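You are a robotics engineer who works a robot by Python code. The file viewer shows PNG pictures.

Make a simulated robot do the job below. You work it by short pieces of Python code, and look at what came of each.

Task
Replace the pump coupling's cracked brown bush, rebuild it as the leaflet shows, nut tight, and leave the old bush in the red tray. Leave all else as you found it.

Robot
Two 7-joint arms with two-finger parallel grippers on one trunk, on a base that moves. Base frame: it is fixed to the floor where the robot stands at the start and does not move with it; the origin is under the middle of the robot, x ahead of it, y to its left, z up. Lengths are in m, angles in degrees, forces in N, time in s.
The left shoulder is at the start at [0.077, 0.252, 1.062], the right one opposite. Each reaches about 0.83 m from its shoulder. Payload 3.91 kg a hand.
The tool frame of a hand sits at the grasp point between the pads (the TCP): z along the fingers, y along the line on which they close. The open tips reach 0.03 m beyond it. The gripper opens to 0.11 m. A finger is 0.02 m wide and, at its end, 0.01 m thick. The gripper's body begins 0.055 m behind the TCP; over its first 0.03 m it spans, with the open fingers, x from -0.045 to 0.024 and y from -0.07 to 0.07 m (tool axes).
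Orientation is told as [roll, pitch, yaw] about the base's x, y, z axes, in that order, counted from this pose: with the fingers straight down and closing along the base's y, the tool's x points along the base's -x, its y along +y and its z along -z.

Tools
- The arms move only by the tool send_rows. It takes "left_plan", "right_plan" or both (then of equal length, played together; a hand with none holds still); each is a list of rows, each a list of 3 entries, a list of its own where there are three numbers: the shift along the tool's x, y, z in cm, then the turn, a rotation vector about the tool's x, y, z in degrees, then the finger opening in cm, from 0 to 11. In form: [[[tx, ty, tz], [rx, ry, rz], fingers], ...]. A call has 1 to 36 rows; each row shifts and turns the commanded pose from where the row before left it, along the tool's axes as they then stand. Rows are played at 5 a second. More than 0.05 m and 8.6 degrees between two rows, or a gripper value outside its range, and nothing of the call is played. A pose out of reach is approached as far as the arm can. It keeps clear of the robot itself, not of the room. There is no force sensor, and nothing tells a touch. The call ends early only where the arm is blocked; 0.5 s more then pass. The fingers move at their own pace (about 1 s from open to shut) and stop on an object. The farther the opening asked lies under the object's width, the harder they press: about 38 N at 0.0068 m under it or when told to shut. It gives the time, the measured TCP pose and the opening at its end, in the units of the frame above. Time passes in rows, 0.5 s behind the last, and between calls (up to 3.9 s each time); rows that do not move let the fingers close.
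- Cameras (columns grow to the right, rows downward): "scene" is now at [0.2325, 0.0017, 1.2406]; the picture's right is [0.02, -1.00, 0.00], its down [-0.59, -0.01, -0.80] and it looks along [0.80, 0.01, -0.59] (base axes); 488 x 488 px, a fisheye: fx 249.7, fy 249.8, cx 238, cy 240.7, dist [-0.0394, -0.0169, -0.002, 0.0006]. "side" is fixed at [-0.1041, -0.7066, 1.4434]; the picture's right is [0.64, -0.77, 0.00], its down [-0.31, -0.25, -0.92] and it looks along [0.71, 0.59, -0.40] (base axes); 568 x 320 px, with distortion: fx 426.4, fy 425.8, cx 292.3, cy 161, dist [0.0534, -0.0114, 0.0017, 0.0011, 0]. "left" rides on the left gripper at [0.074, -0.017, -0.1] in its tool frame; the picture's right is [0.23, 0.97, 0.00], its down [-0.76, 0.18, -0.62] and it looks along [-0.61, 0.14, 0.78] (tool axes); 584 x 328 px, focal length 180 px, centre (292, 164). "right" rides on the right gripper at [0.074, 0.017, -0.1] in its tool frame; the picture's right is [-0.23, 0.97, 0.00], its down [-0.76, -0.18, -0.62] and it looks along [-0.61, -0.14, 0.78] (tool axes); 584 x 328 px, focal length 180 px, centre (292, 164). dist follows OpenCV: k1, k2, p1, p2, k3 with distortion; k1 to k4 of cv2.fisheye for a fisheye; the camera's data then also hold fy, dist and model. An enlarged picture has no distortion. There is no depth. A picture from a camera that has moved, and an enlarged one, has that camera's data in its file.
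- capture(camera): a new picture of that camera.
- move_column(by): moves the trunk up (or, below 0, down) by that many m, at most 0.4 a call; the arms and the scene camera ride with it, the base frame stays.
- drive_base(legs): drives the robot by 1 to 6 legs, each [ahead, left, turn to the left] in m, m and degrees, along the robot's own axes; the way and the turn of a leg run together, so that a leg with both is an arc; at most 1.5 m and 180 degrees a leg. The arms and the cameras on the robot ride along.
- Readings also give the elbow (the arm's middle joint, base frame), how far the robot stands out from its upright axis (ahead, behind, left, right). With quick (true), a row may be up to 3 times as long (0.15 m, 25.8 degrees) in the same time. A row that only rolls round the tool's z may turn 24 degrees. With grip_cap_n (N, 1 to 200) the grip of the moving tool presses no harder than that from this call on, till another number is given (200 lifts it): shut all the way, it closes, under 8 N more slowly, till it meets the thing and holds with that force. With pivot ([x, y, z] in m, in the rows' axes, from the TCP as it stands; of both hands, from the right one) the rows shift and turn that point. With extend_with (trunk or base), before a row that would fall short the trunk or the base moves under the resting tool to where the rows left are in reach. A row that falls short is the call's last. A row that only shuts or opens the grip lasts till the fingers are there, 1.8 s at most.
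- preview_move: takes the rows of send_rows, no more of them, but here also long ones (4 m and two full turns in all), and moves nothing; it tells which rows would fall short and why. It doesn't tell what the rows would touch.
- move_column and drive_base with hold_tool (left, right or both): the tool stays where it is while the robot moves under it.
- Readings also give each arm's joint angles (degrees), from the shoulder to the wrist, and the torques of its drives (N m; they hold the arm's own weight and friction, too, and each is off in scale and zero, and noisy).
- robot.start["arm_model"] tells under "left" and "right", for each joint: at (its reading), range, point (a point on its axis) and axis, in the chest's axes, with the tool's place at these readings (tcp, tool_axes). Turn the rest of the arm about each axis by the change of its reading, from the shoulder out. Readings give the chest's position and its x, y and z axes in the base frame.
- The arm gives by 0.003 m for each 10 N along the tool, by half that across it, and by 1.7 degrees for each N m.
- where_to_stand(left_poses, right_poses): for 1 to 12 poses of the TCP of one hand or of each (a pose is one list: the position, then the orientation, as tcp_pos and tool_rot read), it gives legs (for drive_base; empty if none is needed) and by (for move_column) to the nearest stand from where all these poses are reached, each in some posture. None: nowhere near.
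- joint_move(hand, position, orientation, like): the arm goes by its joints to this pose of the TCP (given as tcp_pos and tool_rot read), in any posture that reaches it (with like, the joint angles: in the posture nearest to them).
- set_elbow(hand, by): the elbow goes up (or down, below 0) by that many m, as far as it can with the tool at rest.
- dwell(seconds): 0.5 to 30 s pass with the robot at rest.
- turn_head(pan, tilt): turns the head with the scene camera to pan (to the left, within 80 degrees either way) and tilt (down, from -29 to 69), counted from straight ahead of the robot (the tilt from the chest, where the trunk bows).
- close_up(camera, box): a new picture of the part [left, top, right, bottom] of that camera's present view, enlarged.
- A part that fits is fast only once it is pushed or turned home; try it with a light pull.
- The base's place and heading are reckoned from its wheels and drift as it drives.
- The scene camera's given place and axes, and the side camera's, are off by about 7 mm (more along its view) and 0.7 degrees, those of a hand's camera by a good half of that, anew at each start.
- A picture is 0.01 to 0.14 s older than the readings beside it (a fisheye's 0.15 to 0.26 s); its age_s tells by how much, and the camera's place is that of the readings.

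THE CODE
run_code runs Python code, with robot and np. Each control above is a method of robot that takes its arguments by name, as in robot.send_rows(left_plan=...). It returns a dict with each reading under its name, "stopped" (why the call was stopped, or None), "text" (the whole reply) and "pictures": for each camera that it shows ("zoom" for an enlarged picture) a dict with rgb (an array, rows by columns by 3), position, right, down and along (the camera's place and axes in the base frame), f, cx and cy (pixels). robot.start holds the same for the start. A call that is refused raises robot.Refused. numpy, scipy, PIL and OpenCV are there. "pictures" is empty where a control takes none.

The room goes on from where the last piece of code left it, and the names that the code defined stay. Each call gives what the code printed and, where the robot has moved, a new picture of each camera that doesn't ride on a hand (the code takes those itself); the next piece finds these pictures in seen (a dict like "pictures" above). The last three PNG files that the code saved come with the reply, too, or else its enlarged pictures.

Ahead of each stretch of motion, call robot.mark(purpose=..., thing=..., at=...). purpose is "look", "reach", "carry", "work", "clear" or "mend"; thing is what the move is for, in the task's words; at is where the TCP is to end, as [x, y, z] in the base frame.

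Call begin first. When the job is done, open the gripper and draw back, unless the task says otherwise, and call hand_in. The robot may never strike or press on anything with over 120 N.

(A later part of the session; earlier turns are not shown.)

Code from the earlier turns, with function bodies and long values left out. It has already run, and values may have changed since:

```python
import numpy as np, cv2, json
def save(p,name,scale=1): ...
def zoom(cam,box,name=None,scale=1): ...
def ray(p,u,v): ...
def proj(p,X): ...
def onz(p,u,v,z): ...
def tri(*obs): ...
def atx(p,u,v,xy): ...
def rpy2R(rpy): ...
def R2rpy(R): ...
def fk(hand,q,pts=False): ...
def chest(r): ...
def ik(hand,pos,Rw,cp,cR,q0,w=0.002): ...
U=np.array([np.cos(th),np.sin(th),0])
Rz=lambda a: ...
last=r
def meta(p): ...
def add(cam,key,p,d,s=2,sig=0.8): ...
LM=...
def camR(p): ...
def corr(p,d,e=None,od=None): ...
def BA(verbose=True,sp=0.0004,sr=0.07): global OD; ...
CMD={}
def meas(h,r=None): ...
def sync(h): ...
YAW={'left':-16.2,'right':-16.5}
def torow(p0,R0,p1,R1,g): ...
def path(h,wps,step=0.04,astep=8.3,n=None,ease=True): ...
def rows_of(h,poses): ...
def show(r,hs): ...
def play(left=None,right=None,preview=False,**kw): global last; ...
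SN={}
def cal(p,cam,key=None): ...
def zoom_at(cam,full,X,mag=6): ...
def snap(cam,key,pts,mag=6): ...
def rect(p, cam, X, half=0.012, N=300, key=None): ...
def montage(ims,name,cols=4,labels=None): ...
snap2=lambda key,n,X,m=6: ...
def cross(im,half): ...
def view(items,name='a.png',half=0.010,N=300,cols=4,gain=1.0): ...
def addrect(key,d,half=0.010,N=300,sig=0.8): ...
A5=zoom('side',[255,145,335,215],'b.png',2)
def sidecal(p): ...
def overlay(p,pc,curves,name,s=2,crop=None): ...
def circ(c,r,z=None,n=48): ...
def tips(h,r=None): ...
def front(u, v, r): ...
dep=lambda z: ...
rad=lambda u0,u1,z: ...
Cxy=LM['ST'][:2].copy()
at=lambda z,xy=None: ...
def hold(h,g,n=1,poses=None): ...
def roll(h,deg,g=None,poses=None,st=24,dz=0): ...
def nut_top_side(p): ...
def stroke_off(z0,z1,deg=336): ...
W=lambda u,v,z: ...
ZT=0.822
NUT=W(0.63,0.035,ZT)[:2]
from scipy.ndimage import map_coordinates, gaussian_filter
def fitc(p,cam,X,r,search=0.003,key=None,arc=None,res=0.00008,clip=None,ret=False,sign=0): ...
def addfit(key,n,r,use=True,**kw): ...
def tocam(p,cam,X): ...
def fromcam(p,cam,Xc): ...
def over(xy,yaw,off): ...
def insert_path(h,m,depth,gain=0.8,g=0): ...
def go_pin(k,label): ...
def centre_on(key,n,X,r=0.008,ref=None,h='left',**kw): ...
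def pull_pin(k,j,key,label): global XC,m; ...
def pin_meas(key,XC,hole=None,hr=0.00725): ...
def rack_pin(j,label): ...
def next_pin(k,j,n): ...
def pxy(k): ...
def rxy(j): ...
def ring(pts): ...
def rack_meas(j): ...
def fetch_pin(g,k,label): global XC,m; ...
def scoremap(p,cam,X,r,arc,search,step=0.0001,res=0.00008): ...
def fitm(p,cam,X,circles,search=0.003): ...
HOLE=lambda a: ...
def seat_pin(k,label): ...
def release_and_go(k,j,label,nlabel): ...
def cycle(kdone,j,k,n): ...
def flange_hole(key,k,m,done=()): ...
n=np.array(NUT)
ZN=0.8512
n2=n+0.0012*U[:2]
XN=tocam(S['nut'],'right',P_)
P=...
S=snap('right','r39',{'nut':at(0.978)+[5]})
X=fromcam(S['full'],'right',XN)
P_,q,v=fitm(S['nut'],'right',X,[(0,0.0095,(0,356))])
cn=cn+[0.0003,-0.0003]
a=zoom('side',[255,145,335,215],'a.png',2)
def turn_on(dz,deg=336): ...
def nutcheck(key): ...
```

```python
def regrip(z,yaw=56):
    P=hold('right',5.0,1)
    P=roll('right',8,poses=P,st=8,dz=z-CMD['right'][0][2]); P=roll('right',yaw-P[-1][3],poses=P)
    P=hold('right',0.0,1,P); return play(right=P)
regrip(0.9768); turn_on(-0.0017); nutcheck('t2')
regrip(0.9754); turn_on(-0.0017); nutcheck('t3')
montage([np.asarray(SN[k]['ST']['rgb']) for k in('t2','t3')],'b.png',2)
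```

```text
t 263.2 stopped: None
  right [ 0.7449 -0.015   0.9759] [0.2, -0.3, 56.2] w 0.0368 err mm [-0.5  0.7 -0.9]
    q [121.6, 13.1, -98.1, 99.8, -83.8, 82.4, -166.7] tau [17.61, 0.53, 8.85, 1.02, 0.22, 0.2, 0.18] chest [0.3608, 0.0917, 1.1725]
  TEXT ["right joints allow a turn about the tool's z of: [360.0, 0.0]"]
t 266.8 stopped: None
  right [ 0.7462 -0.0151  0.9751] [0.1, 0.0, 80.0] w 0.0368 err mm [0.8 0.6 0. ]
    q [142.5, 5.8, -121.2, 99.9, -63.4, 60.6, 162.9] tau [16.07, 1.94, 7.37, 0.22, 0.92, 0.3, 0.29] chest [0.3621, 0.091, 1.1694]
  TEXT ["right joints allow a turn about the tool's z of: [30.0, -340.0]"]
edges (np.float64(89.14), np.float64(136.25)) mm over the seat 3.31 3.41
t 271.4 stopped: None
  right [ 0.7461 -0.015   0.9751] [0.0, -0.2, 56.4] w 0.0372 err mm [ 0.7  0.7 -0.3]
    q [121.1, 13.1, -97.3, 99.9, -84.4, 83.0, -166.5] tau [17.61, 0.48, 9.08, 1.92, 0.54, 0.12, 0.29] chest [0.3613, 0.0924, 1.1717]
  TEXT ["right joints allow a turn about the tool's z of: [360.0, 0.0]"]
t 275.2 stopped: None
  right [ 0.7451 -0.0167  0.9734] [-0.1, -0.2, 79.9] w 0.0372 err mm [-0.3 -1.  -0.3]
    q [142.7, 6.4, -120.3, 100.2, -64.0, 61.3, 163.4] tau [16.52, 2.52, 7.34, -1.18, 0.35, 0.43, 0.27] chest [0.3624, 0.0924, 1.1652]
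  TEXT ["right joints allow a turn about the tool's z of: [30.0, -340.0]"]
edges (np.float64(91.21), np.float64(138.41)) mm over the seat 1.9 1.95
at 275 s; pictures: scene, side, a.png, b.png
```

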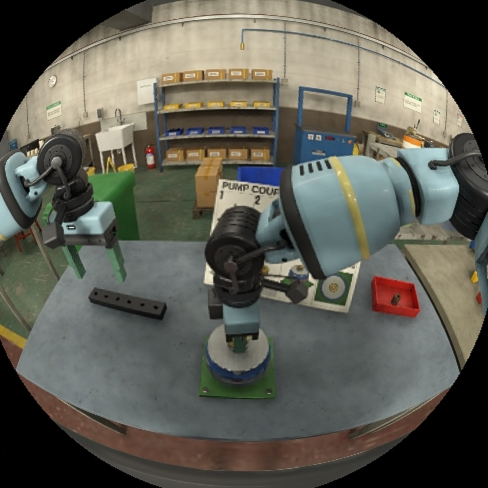

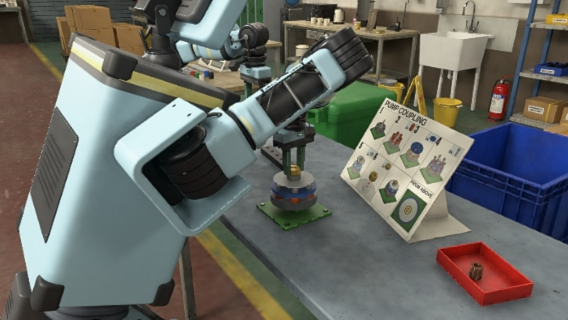

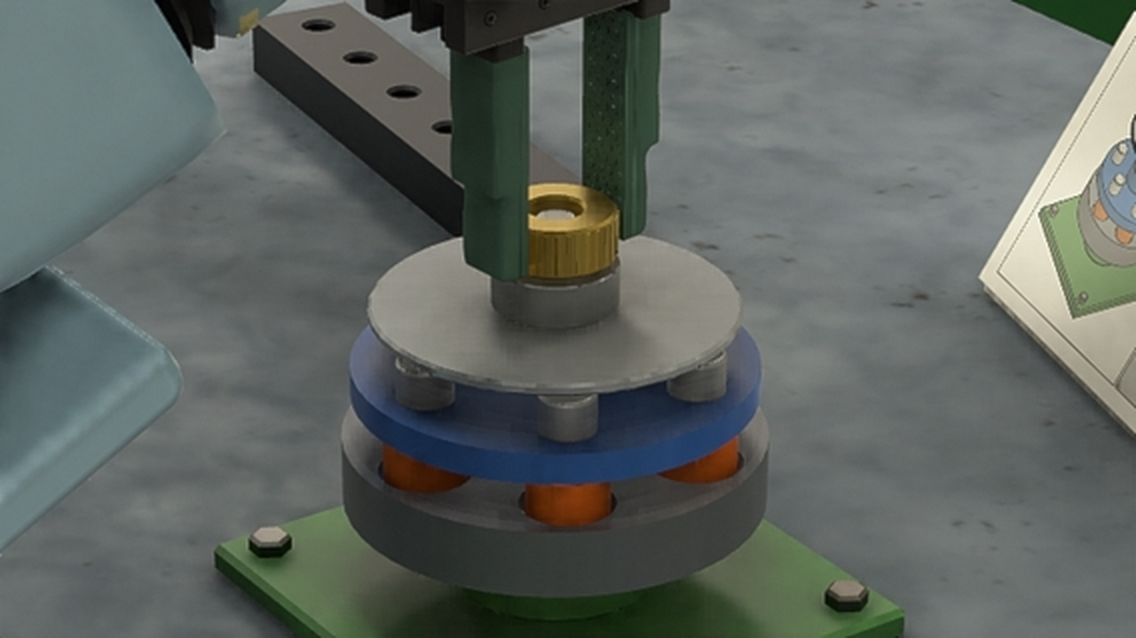

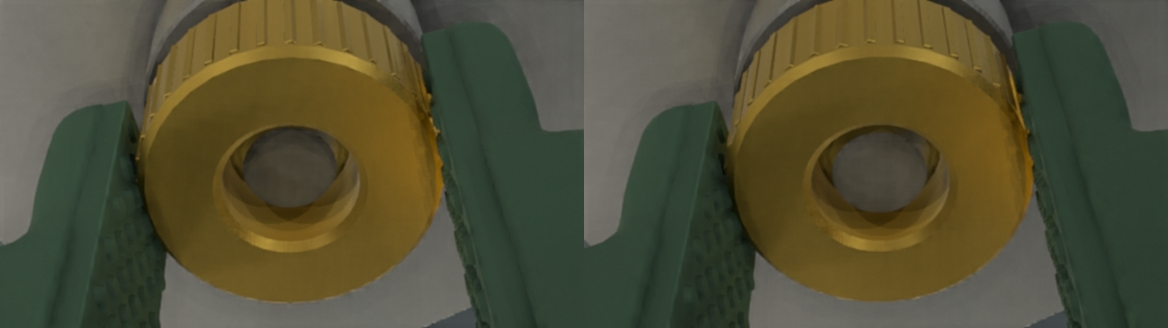

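```python
regrip(0.9754); turn_on(-0.0016); nutcheck('t4')
regrip(0.9742); snap('right','t5',{'ST':LM['ST']})
montage([np.asarray(SN[k]['ST']['rgb']) for k in('t4','t5')],'b.png',2)
a=zoom('side',[255,145,335,215],'c.png',2)
```

```text
t 279.5 stopped: None
  right [ 0.7448 -0.0155  0.9748] [0.0, -0.2, 56.3] w 0.0369 err mm [-0.6  0.2 -0.6]
    q [121.4, 13.4, -96.3, 100.3, -84.4, 84.0, -166.4] tau [17.5, 0.56, 8.98, 1.61, 0.11, 0.13, 0.13] chest [0.3631, 0.091, 1.1676]
  TEXT ["right joints allow a turn about the tool's z of: [360.0, 0.0]"]
t 283.3 stopped: None
  right [ 0.745  -0.0149  0.9748] [-0.1, 0.2, 79.6] w 0.0369 err mm [-0.4  0.8  1. ]
    q [142.0, 7.0, -118.7, 100.3, -65.2, 63.2, 164.5] tau [16.07, 2.02, 7.15, 0.3, 0.86, 0.5, 0.25] chest [0.3638, 0.0913, 1.1624]
  TEXT ["right joints allow a turn about the tool's z of: [30.0, -340.0]"]
edges (np.float64(93.31), np.float64(140.61)) mm over the seat 0.48 0.45
t 288.1 stopped: None
  right [ 0.745  -0.0147  0.9748] [0.0, -0.3, 56.0] w 0.0363 err mm [-0.4  1.   0.6]
    q [122.2, 13.3, -97.1, 100.3, -83.9, 83.2, -166.1] tau [18.09, 0.44, 9.05, 0.61, 0.19, 0.17, 0.13] chest [0.3634, 0.0919, 1.1658]
  TEXT ["right joints allow a turn about the tool's z of: [360.0, 0.0]"]
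at 288 s; pictures: scene, side, a.png, b.png, c.png
```

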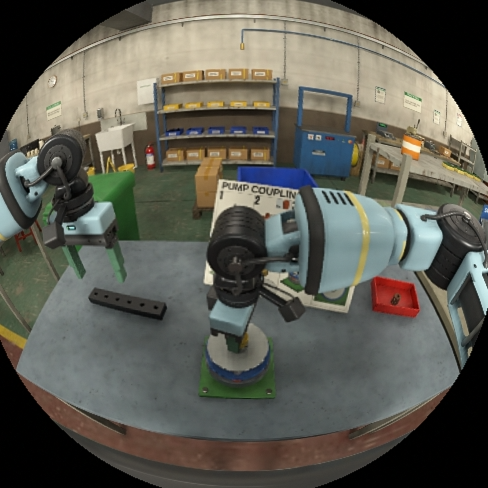

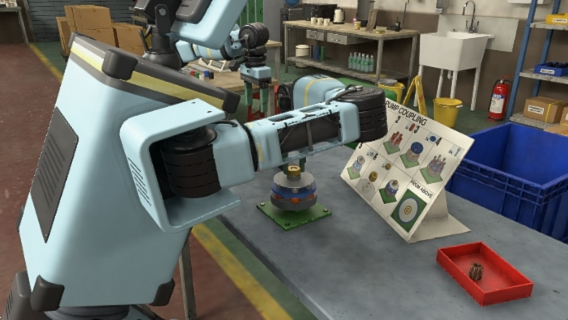

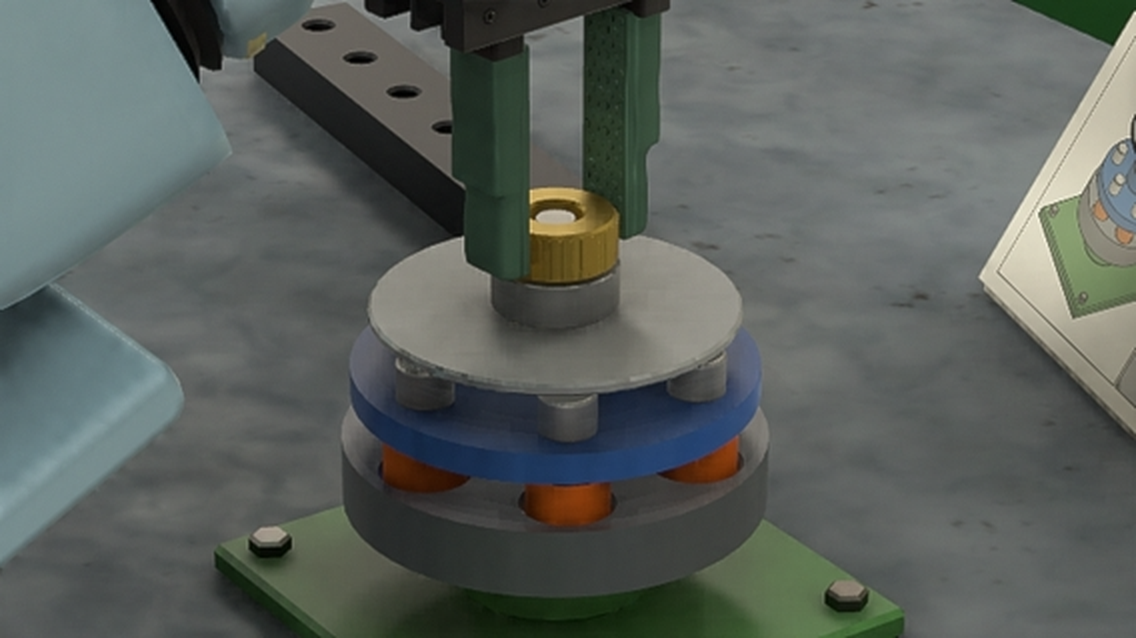

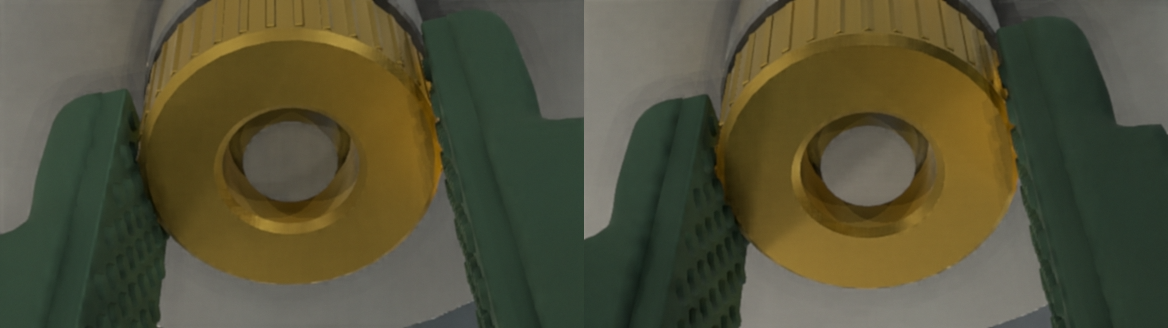

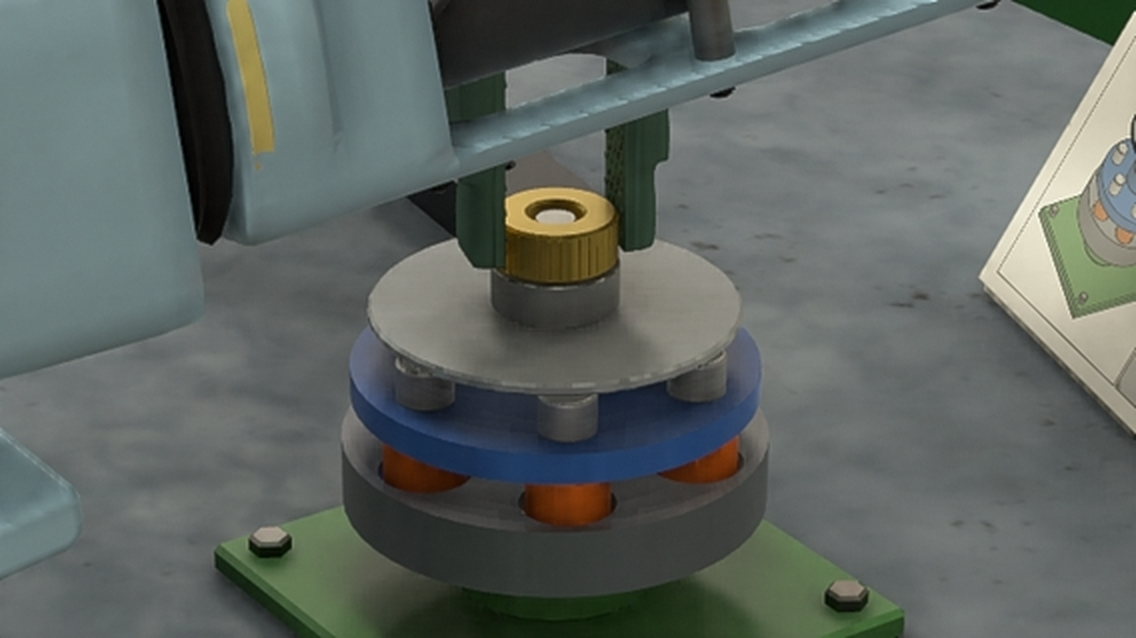

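```python
robot.mark(purpose='work',thing='nut (tighten)',at=at(0.9737))
P=roll('right',-8,st=8,dz=-0.0005); P=roll('right',-96,poses=P); play(right=P); snap('right','t6',{'ST':LM['ST']})
tq=[last['right_joint torques'][6]]; keys=['t5','t6']
for i in range(5):
    if tq[-1]>0.75 or last['stopped']: break
    play(right=roll('right',-16,st=8)); tq.append(last['right_joint torques'][6]); keys.append('t%d'%(7+i)); snap('right',keys[-1],{'ST':LM['ST']})
print(tq); nutcheck('tz')
montage([np.asarray(SN[k]['ST']['rgb']) for k in keys],'b.png',2,keys)
```

```text
t 289.6 stopped: None
  right [ 0.7453 -0.0167  0.9745] [0.0, -0.2, -47.6] w 0.0362 err mm [-0.1 -1.   0.8]
    q [124.9, 12.5, -100.9, 100.0, -81.5, 79.9, -62.8] tau [17.49, 1.21, 8.6, 0.16, 0.45, 0.3, 0.41] chest [0.3612, 0.0913, 1.1678]
  TEXT ["right joints allow a turn about the tool's z of: [260.0, -110.0]"]
t 290.5 stopped: None
  right [ 0.7454 -0.0166  0.9745] [0.0, -0.2, -62.7] w 0.0362 err mm [-0.  -0.9  0.8]
    q [125.2, 12.4, -101.3, 100.0, -81.2, 79.6, -47.8] tau [16.87, 1.27, 8.75, 0.25, 0.56, 0.41, 0.84] chest [0.3612, 0.0914, 1.1678]
  TEXT ["right joints allow a turn about the tool's z of: [250.0, -120.0]"]
[0.41, 0.84]
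Traceback (most recent call last):
  File "code77", line 8, in <module>
    print(tq); nutcheck('tz')
               ~~~~~~~~^^^^^^
  File "code74", line 6, in nutcheck
    a=zoom('side',[255,145,335,215],'a.png',2); e=nut_top_side(a); print('edges',e,'mm over the seat',round((94.01-e[0])/1.47,2),round((141.27-e[1])/1.47,2))
                                                                                                                   ~^^^
TypeError: 'NoneType' object is not subscriptable
at 290 s; pictures: scene, side, a.png
```

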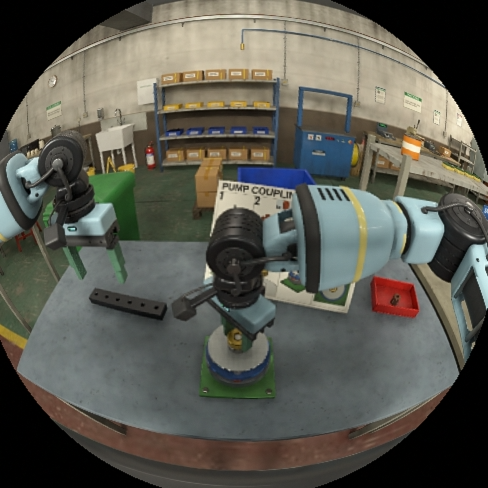

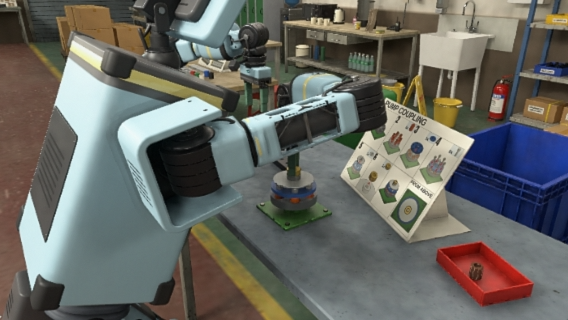

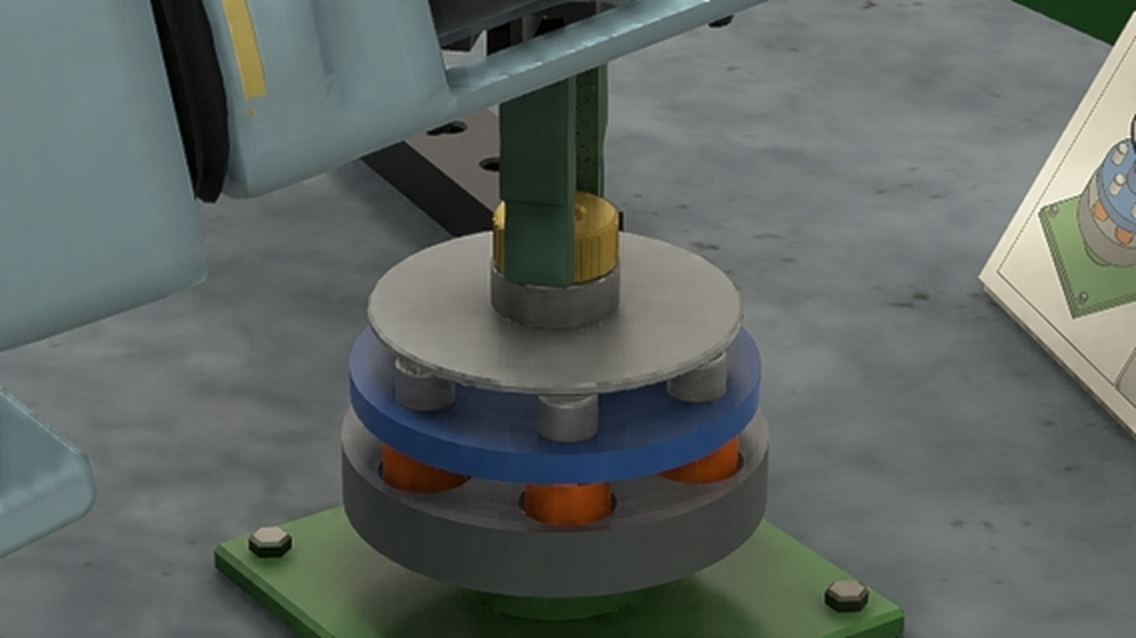

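```python
play(right=roll('right',-16,st=8)); tq.append(last['right_joint torques'][6]); keys.append('t8'); snap('right','t8',{'ST':LM['ST']})
print(tq)
montage([np.asarray(SN[k]['ST']['rgb']) for k in keys],'b.png',2,keys)
```

```text
t 291.3 stopped: None
  right [ 0.7454 -0.0164  0.9744] [0.0, -0.1, -79.4] w 0.0373 err mm [-0.  -0.7  0.7]
    q [126.9, 12.1, -102.7, 100.0, -79.9, 78.3, -31.4] tau [17.26, 1.21, 9.01, 0.54, 0.26, 0.17, 0.64] chest [0.3615, 0.0918, 1.1669]
  TEXT ["right joints allow a turn about the tool's z of: [230.0, -140.0]"]
[0.41, 0.84, 0.64]
at 291 s; pictures: scene, side, b.png
```

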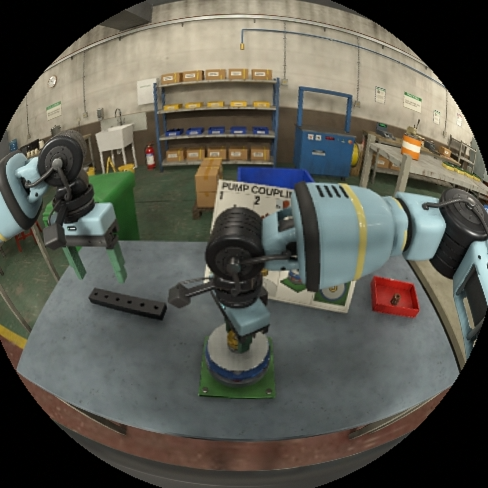

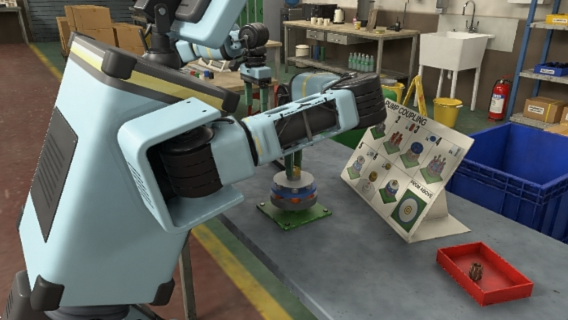

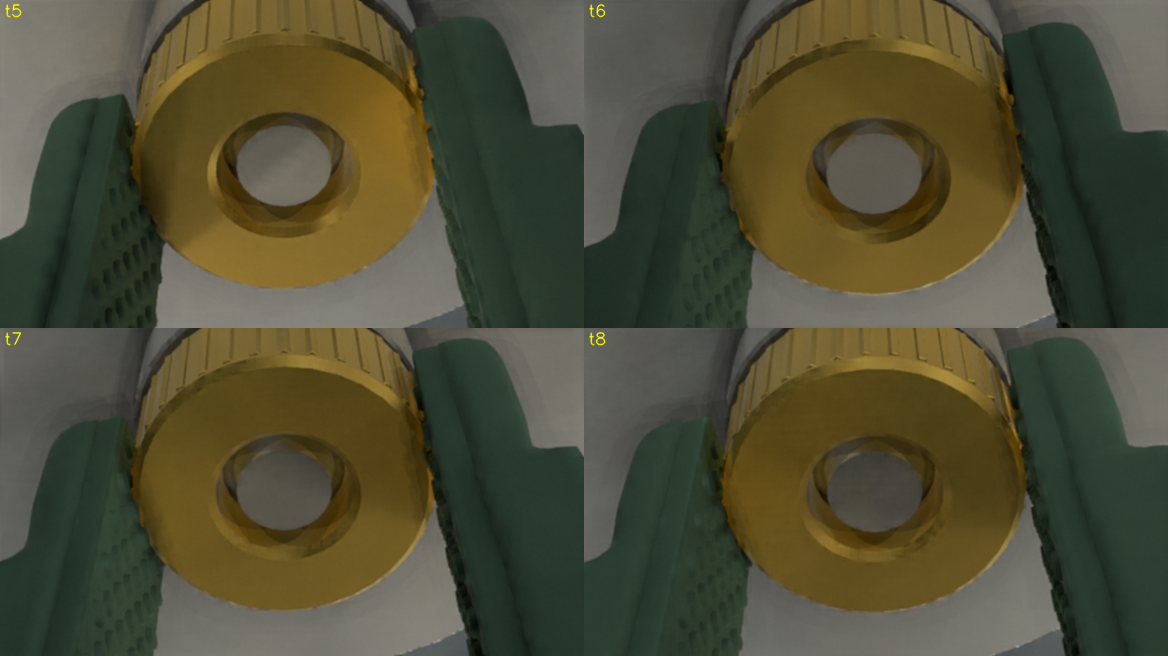

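```python
def knurl(key,ztop=0.9589):
    S=SN[key]; p=S['ST']; c,q,v=fitm(p,'right',at(ztop),[(0,0.0095,(0,356))]); cq=cal(p,'right'); d=cq['position']-c; a0=np.degrees(np.arctan2(d[1],d[0]))
    t=np.arange(-50,50,0.1)+a0; strip=[]
    for dz in np.arange(0.0,0.0075,0.00008):
        X=np.stack([c[0]+0.019*np.cos(np.radians(t)),c[1]+0.019*np.sin(np.radians(t)),np.full(len(t),c[2]-dz)],1); uv=proj(cq,X).astype(np.float32)
        strip.append(cv2.remap(np.asarray(p['rgb']).astype(np.uint8),uv[None,:,0],uv[None,:,1],cv2.INTER_CUBIC)[0])
    strip=np.array(strip); g=strip[35:80].astype(float).mean((0,2)); g=g-gaussian_filter(g,40); e=g**2; e-=e.mean()
    out={}
    for N in(28,30,32,36,40): z=(e*np.exp(1j*np.radians(N*t))).sum(); out[N]=(round(abs(z)),round(np.degrees(np.angle(z))/N%(360/N),1))
    print(key,'cam angle',round(a0,1),out); return np.clip(strip*1.7,0,255).astype(np.uint8)
ims=[knurl(k) for k in('r5','r6','t5','t6','t7','t8')]
montage(ims,'b.png',1,['r5','r6','t5','t6','t7','t8'])
```

```text
r5 cam angle -111.3 {28: (5247, np.float64(9.5)), 30: (3114, np.float64(5.7)), 32: (14433, np.float64(0.1)), 36: (7841, np.float64(3.1)), 40: (12042, np.float64(1.3))}
r6 cam angle -111.6 {28: (6061, np.float64(9.0)), 30: (5024, np.float64(6.4)), 32: (14967, np.float64(0.1)), 36: (11223, np.float64(3.5)), 40: (5707, np.float64(1.6))}
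t5 cam angle -135.4 {28: (5562, np.float64(4.3)), 30: (1770, np.float64(0.3)), 32: (14885, np.float64(3.6)), 36: (11678, np.float64(2.1)), 40: (14119, np.float64(7.5))}
t6 cam angle 121.0 {28: (2265, np.float64(3.0)), 30: (6798, np.float64(6.5)), 32: (14632, np.float64(1.4)), 36: (19122, np.float64(0.6)), 40: (11162, np.float64(0.9))}
t7 cam angle 105.8 {28: (2054, np.float64(0.3)), 30: (3923, np.float64(2.7)), 32: (14660, np.float64(8.4)), 36: (10619, np.float64(5.1)), 40: (17780, np.float64(4.8))}
t8 cam angle 89.5 {28: (2879, np.float64(10.8)), 30: (5023, np.float64(11.5)), 32: (13196, np.float64(5.3)), 36: (9035, np.float64(1.9)), 40: (14211, np.float64(1.2))}
at 291 s; pictures: b.png
```

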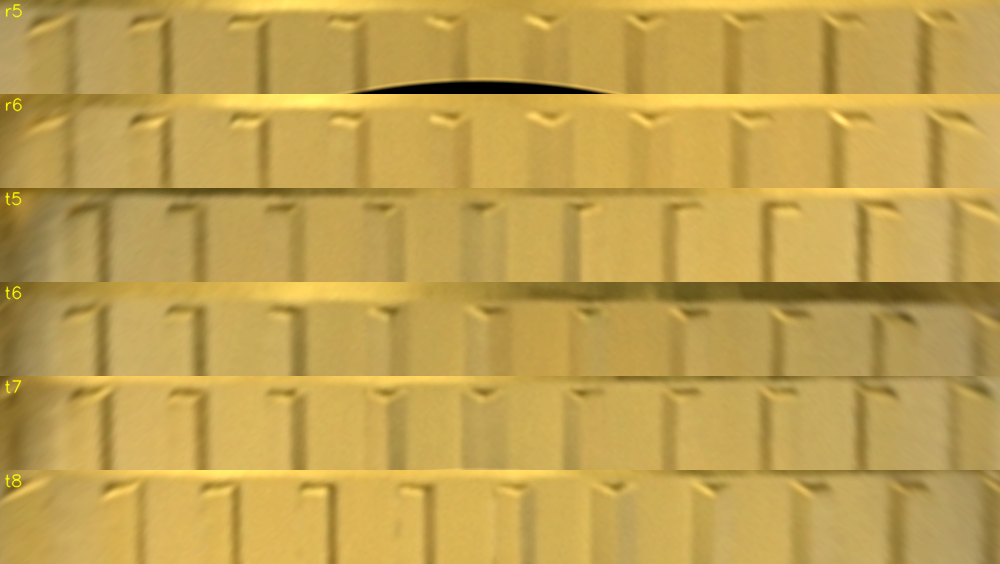

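```python
play(right=roll('right',-24,st=8)); snap('right','t9',{'ST':LM['ST']})
ims=[knurl(k) for k in('t7','t8','t9')]
montage(ims,'b.png',1,['t7','t8','t9'])
a=zoom('side',[255,145,335,215],'a.png',2); print(nut_top_side(a))
```

```text
t 292.3 stopped: None
  right [ 0.7457 -0.0162  0.9744] [0.1, 0.0, -103.3] w 0.0371 err mm [ 0.3 -0.5  0.7]
    q [127.5, 12.0, -103.5, 100.0, -79.3, 77.4, -7.8] tau [16.78, 2.24, 8.68, 0.82, 0.34, 0.25, 0.76] chest [0.3614, 0.0919, 1.1669]
  TEXT ["right joints allow a turn about the tool's z of: [210.0, -160.0]"]
t7 cam angle 105.8 {28: (2054, np.float64(0.3)), 30: (3923, np.float64(2.7)), 32: (14660, np.float64(8.4)), 36: (10619, np.float64(5.1)), 40: (17780, np.float64(4.8))}
t8 cam angle 89.5 {28: (2879, np.float64(10.8)), 30: (5023, np.float64(11.5)), 32: (13196, np.float64(5.3)), 36: (9035, np.float64(1.9)), 40: (14211, np.float64(1.2))}
t9 cam angle 65.5 {28: (642, np.float64(7.8)), 30: (417, np.float64(0.6)), 32: (1373, np.float64(10.1)), 36: (2563, np.float64(0.1)), 40: (2198, np.float64(7.5))}
(np.float64(94.07), np.float64(141.62))
at 292 s; pictures: scene, side, b.png, a.png
```

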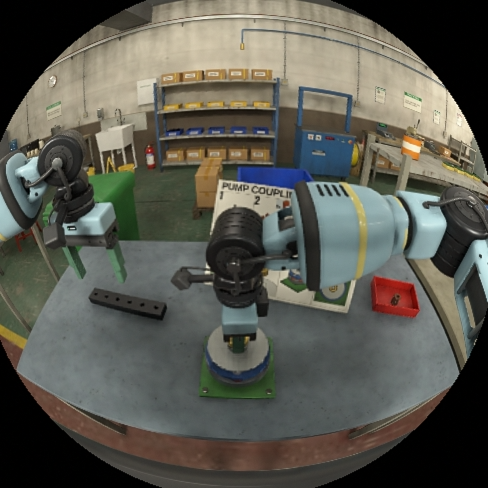

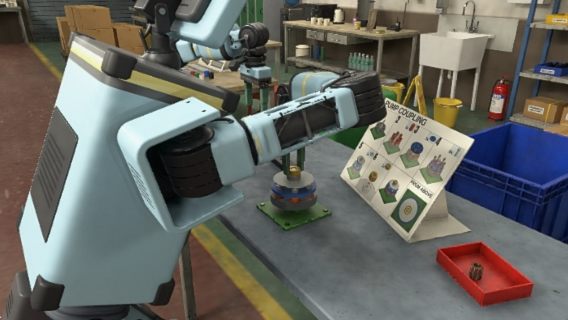

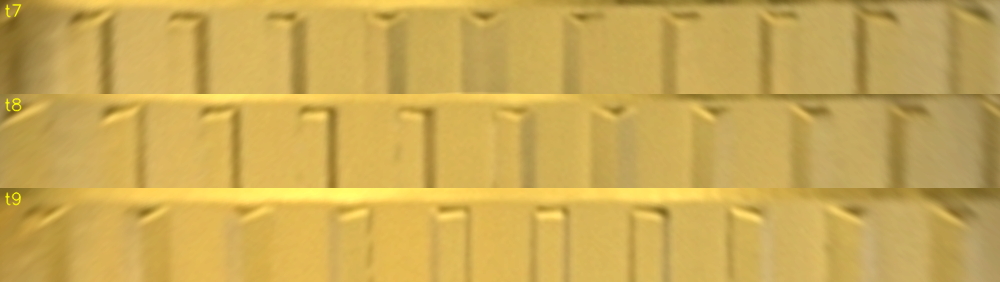

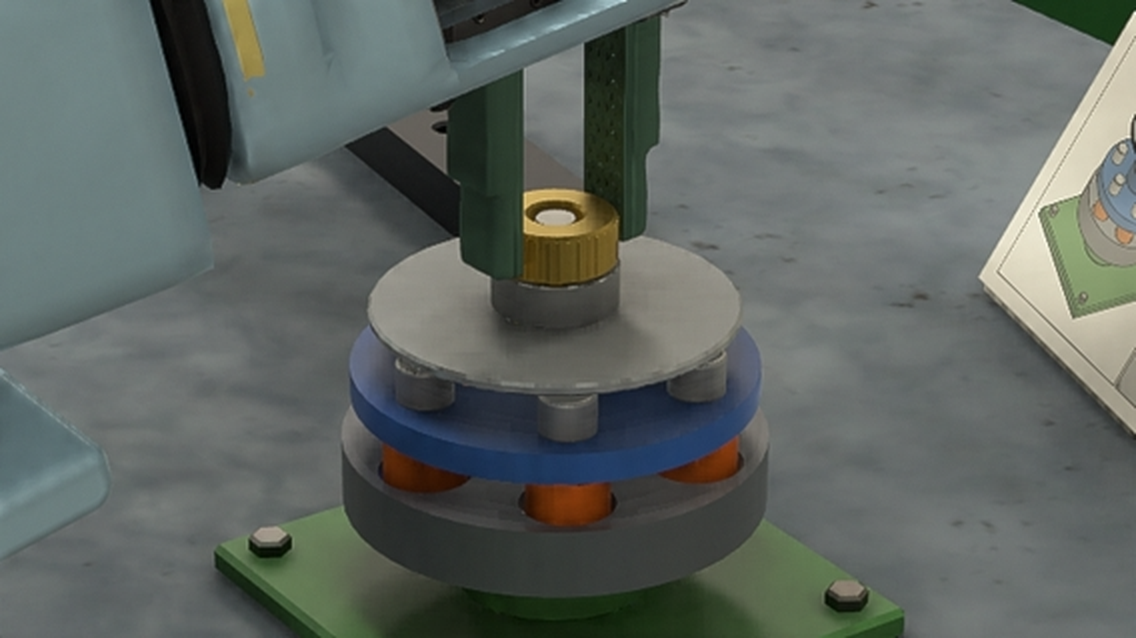

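```python
END=np.array([0.64,-0.19,1.12])
robot.mark(purpose='clear',thing='nut',at=END.tolist())
c=CMD['right'][0].copy(); y=YAW['right']
play(right=hold('right',6.0,1))
play(right=path('right',[(at(0.992,c[:2]),y,6.5,0.018),(at(1.03,c[:2]*.97+END[:2]*.03),y+8,8,0.03),(at(1.085,c[:2]*.6+END[:2]*.4),y+35,10,0.04),(END,y+60,11,0.04)]))
a=zoom('side',[255,145,335,215],'a.png',2); print(nut_top_side(a))
F1=zoom('scene',[192,315,284,405],'b.png',2)
F2=zoom('side',[380,180,560,320],'c.png',2)
```

```text
t 292.9 stopped: None
  right [ 0.7458 -0.0159  0.9751] [0.1, 0.0, -103.9] w 0.0598 err mm [ 0.4 -0.2  1.4]
    q [127.6, 12.2, -103.4, 100.1, -79.2, 77.5, -7.1] tau [17.42, 1.58, 9.25, 0.35, 0.23, 0.2, 0.33] chest [0.3614, 0.0918, 1.1669]
  TEXT ["right joints allow a turn about the tool's z of: [210.0, -160.0]"]
t 295.9 stopped: None
  right [ 0.6382 -0.1902  1.1196] [0.2, -0.3, -43.9] w 0.11 err mm [-1.8 -0.2 -0.4]
    q [137.4, 48.2, -87.5, 122.2, -66.8, 97.9, -76.5] tau [13.06, -1.14, 8.0, -0.33, 0.07, 0.09, 0.24] chest [0.3626, 0.0913, 1.1669]
  TEXT ["right joints allow a turn about the tool's z of: [260.0, -100.0]"]
(np.float64(128.89), np.float64(141.12))
at 296 s; pictures: scene, side, a.png, b.png, c.png
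```

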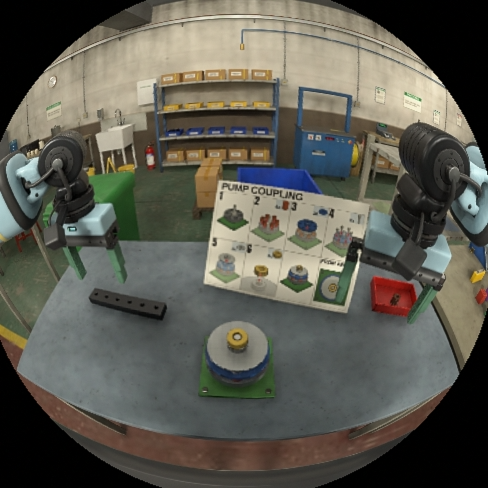

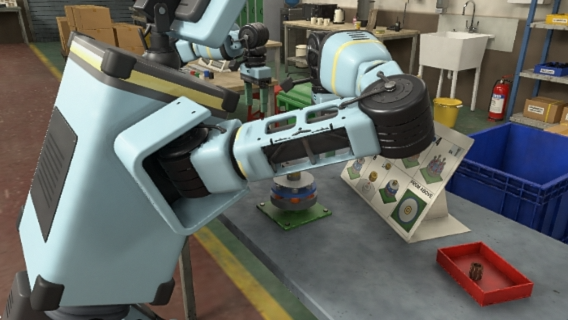

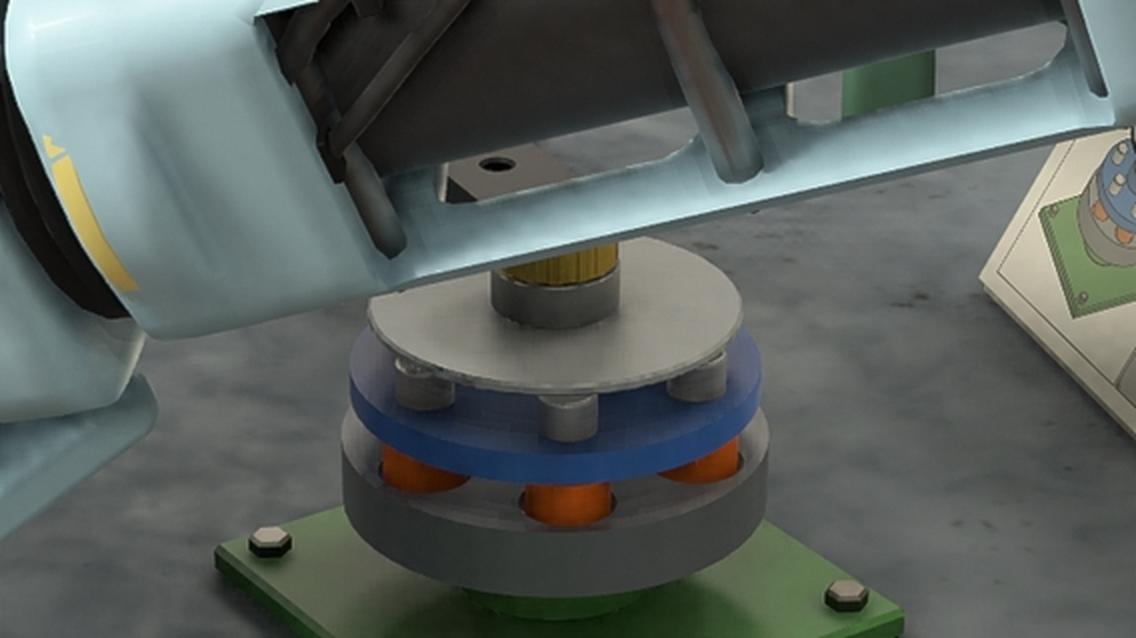

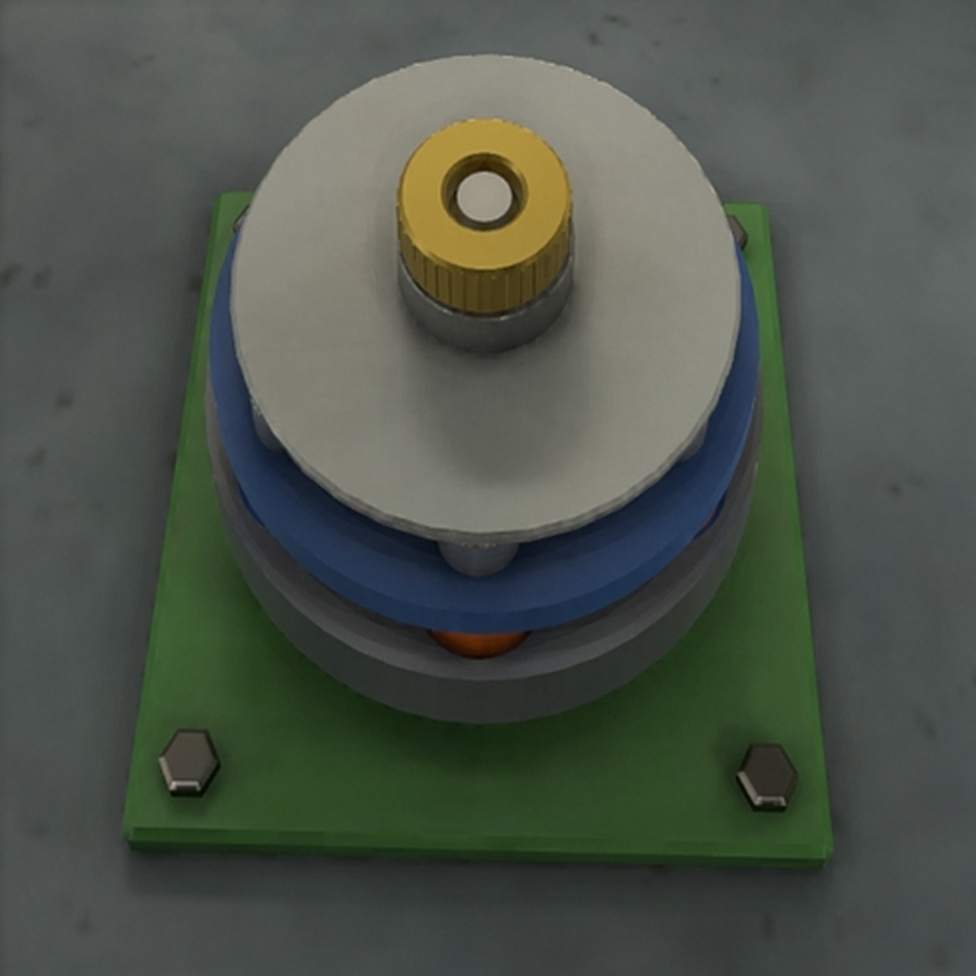

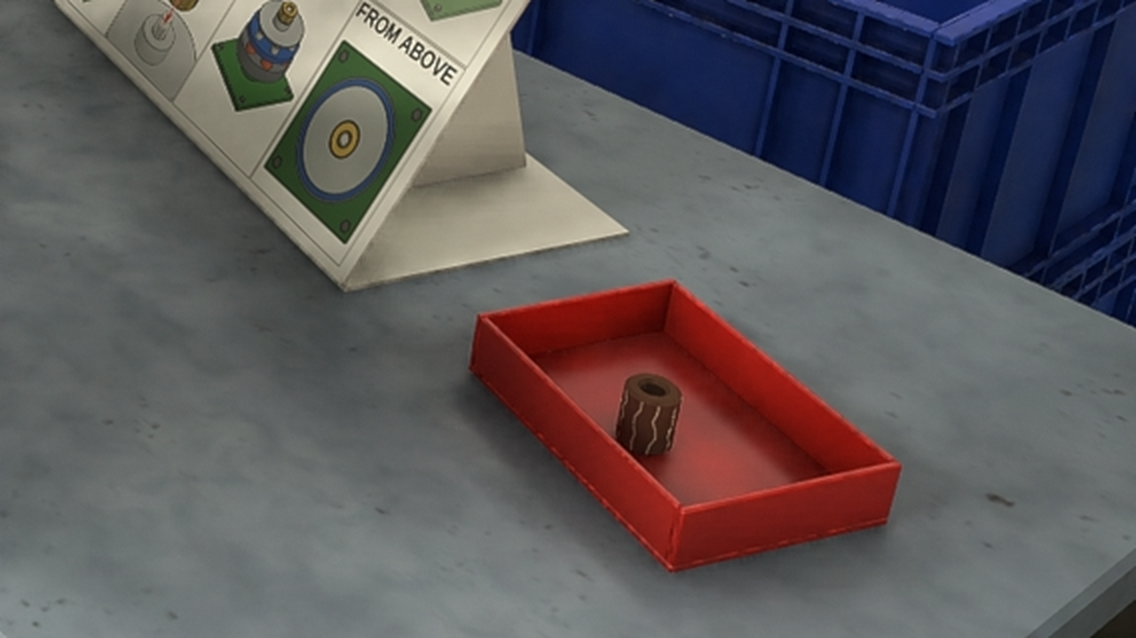

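Request:
hand_in()

```text
Handed in.
```

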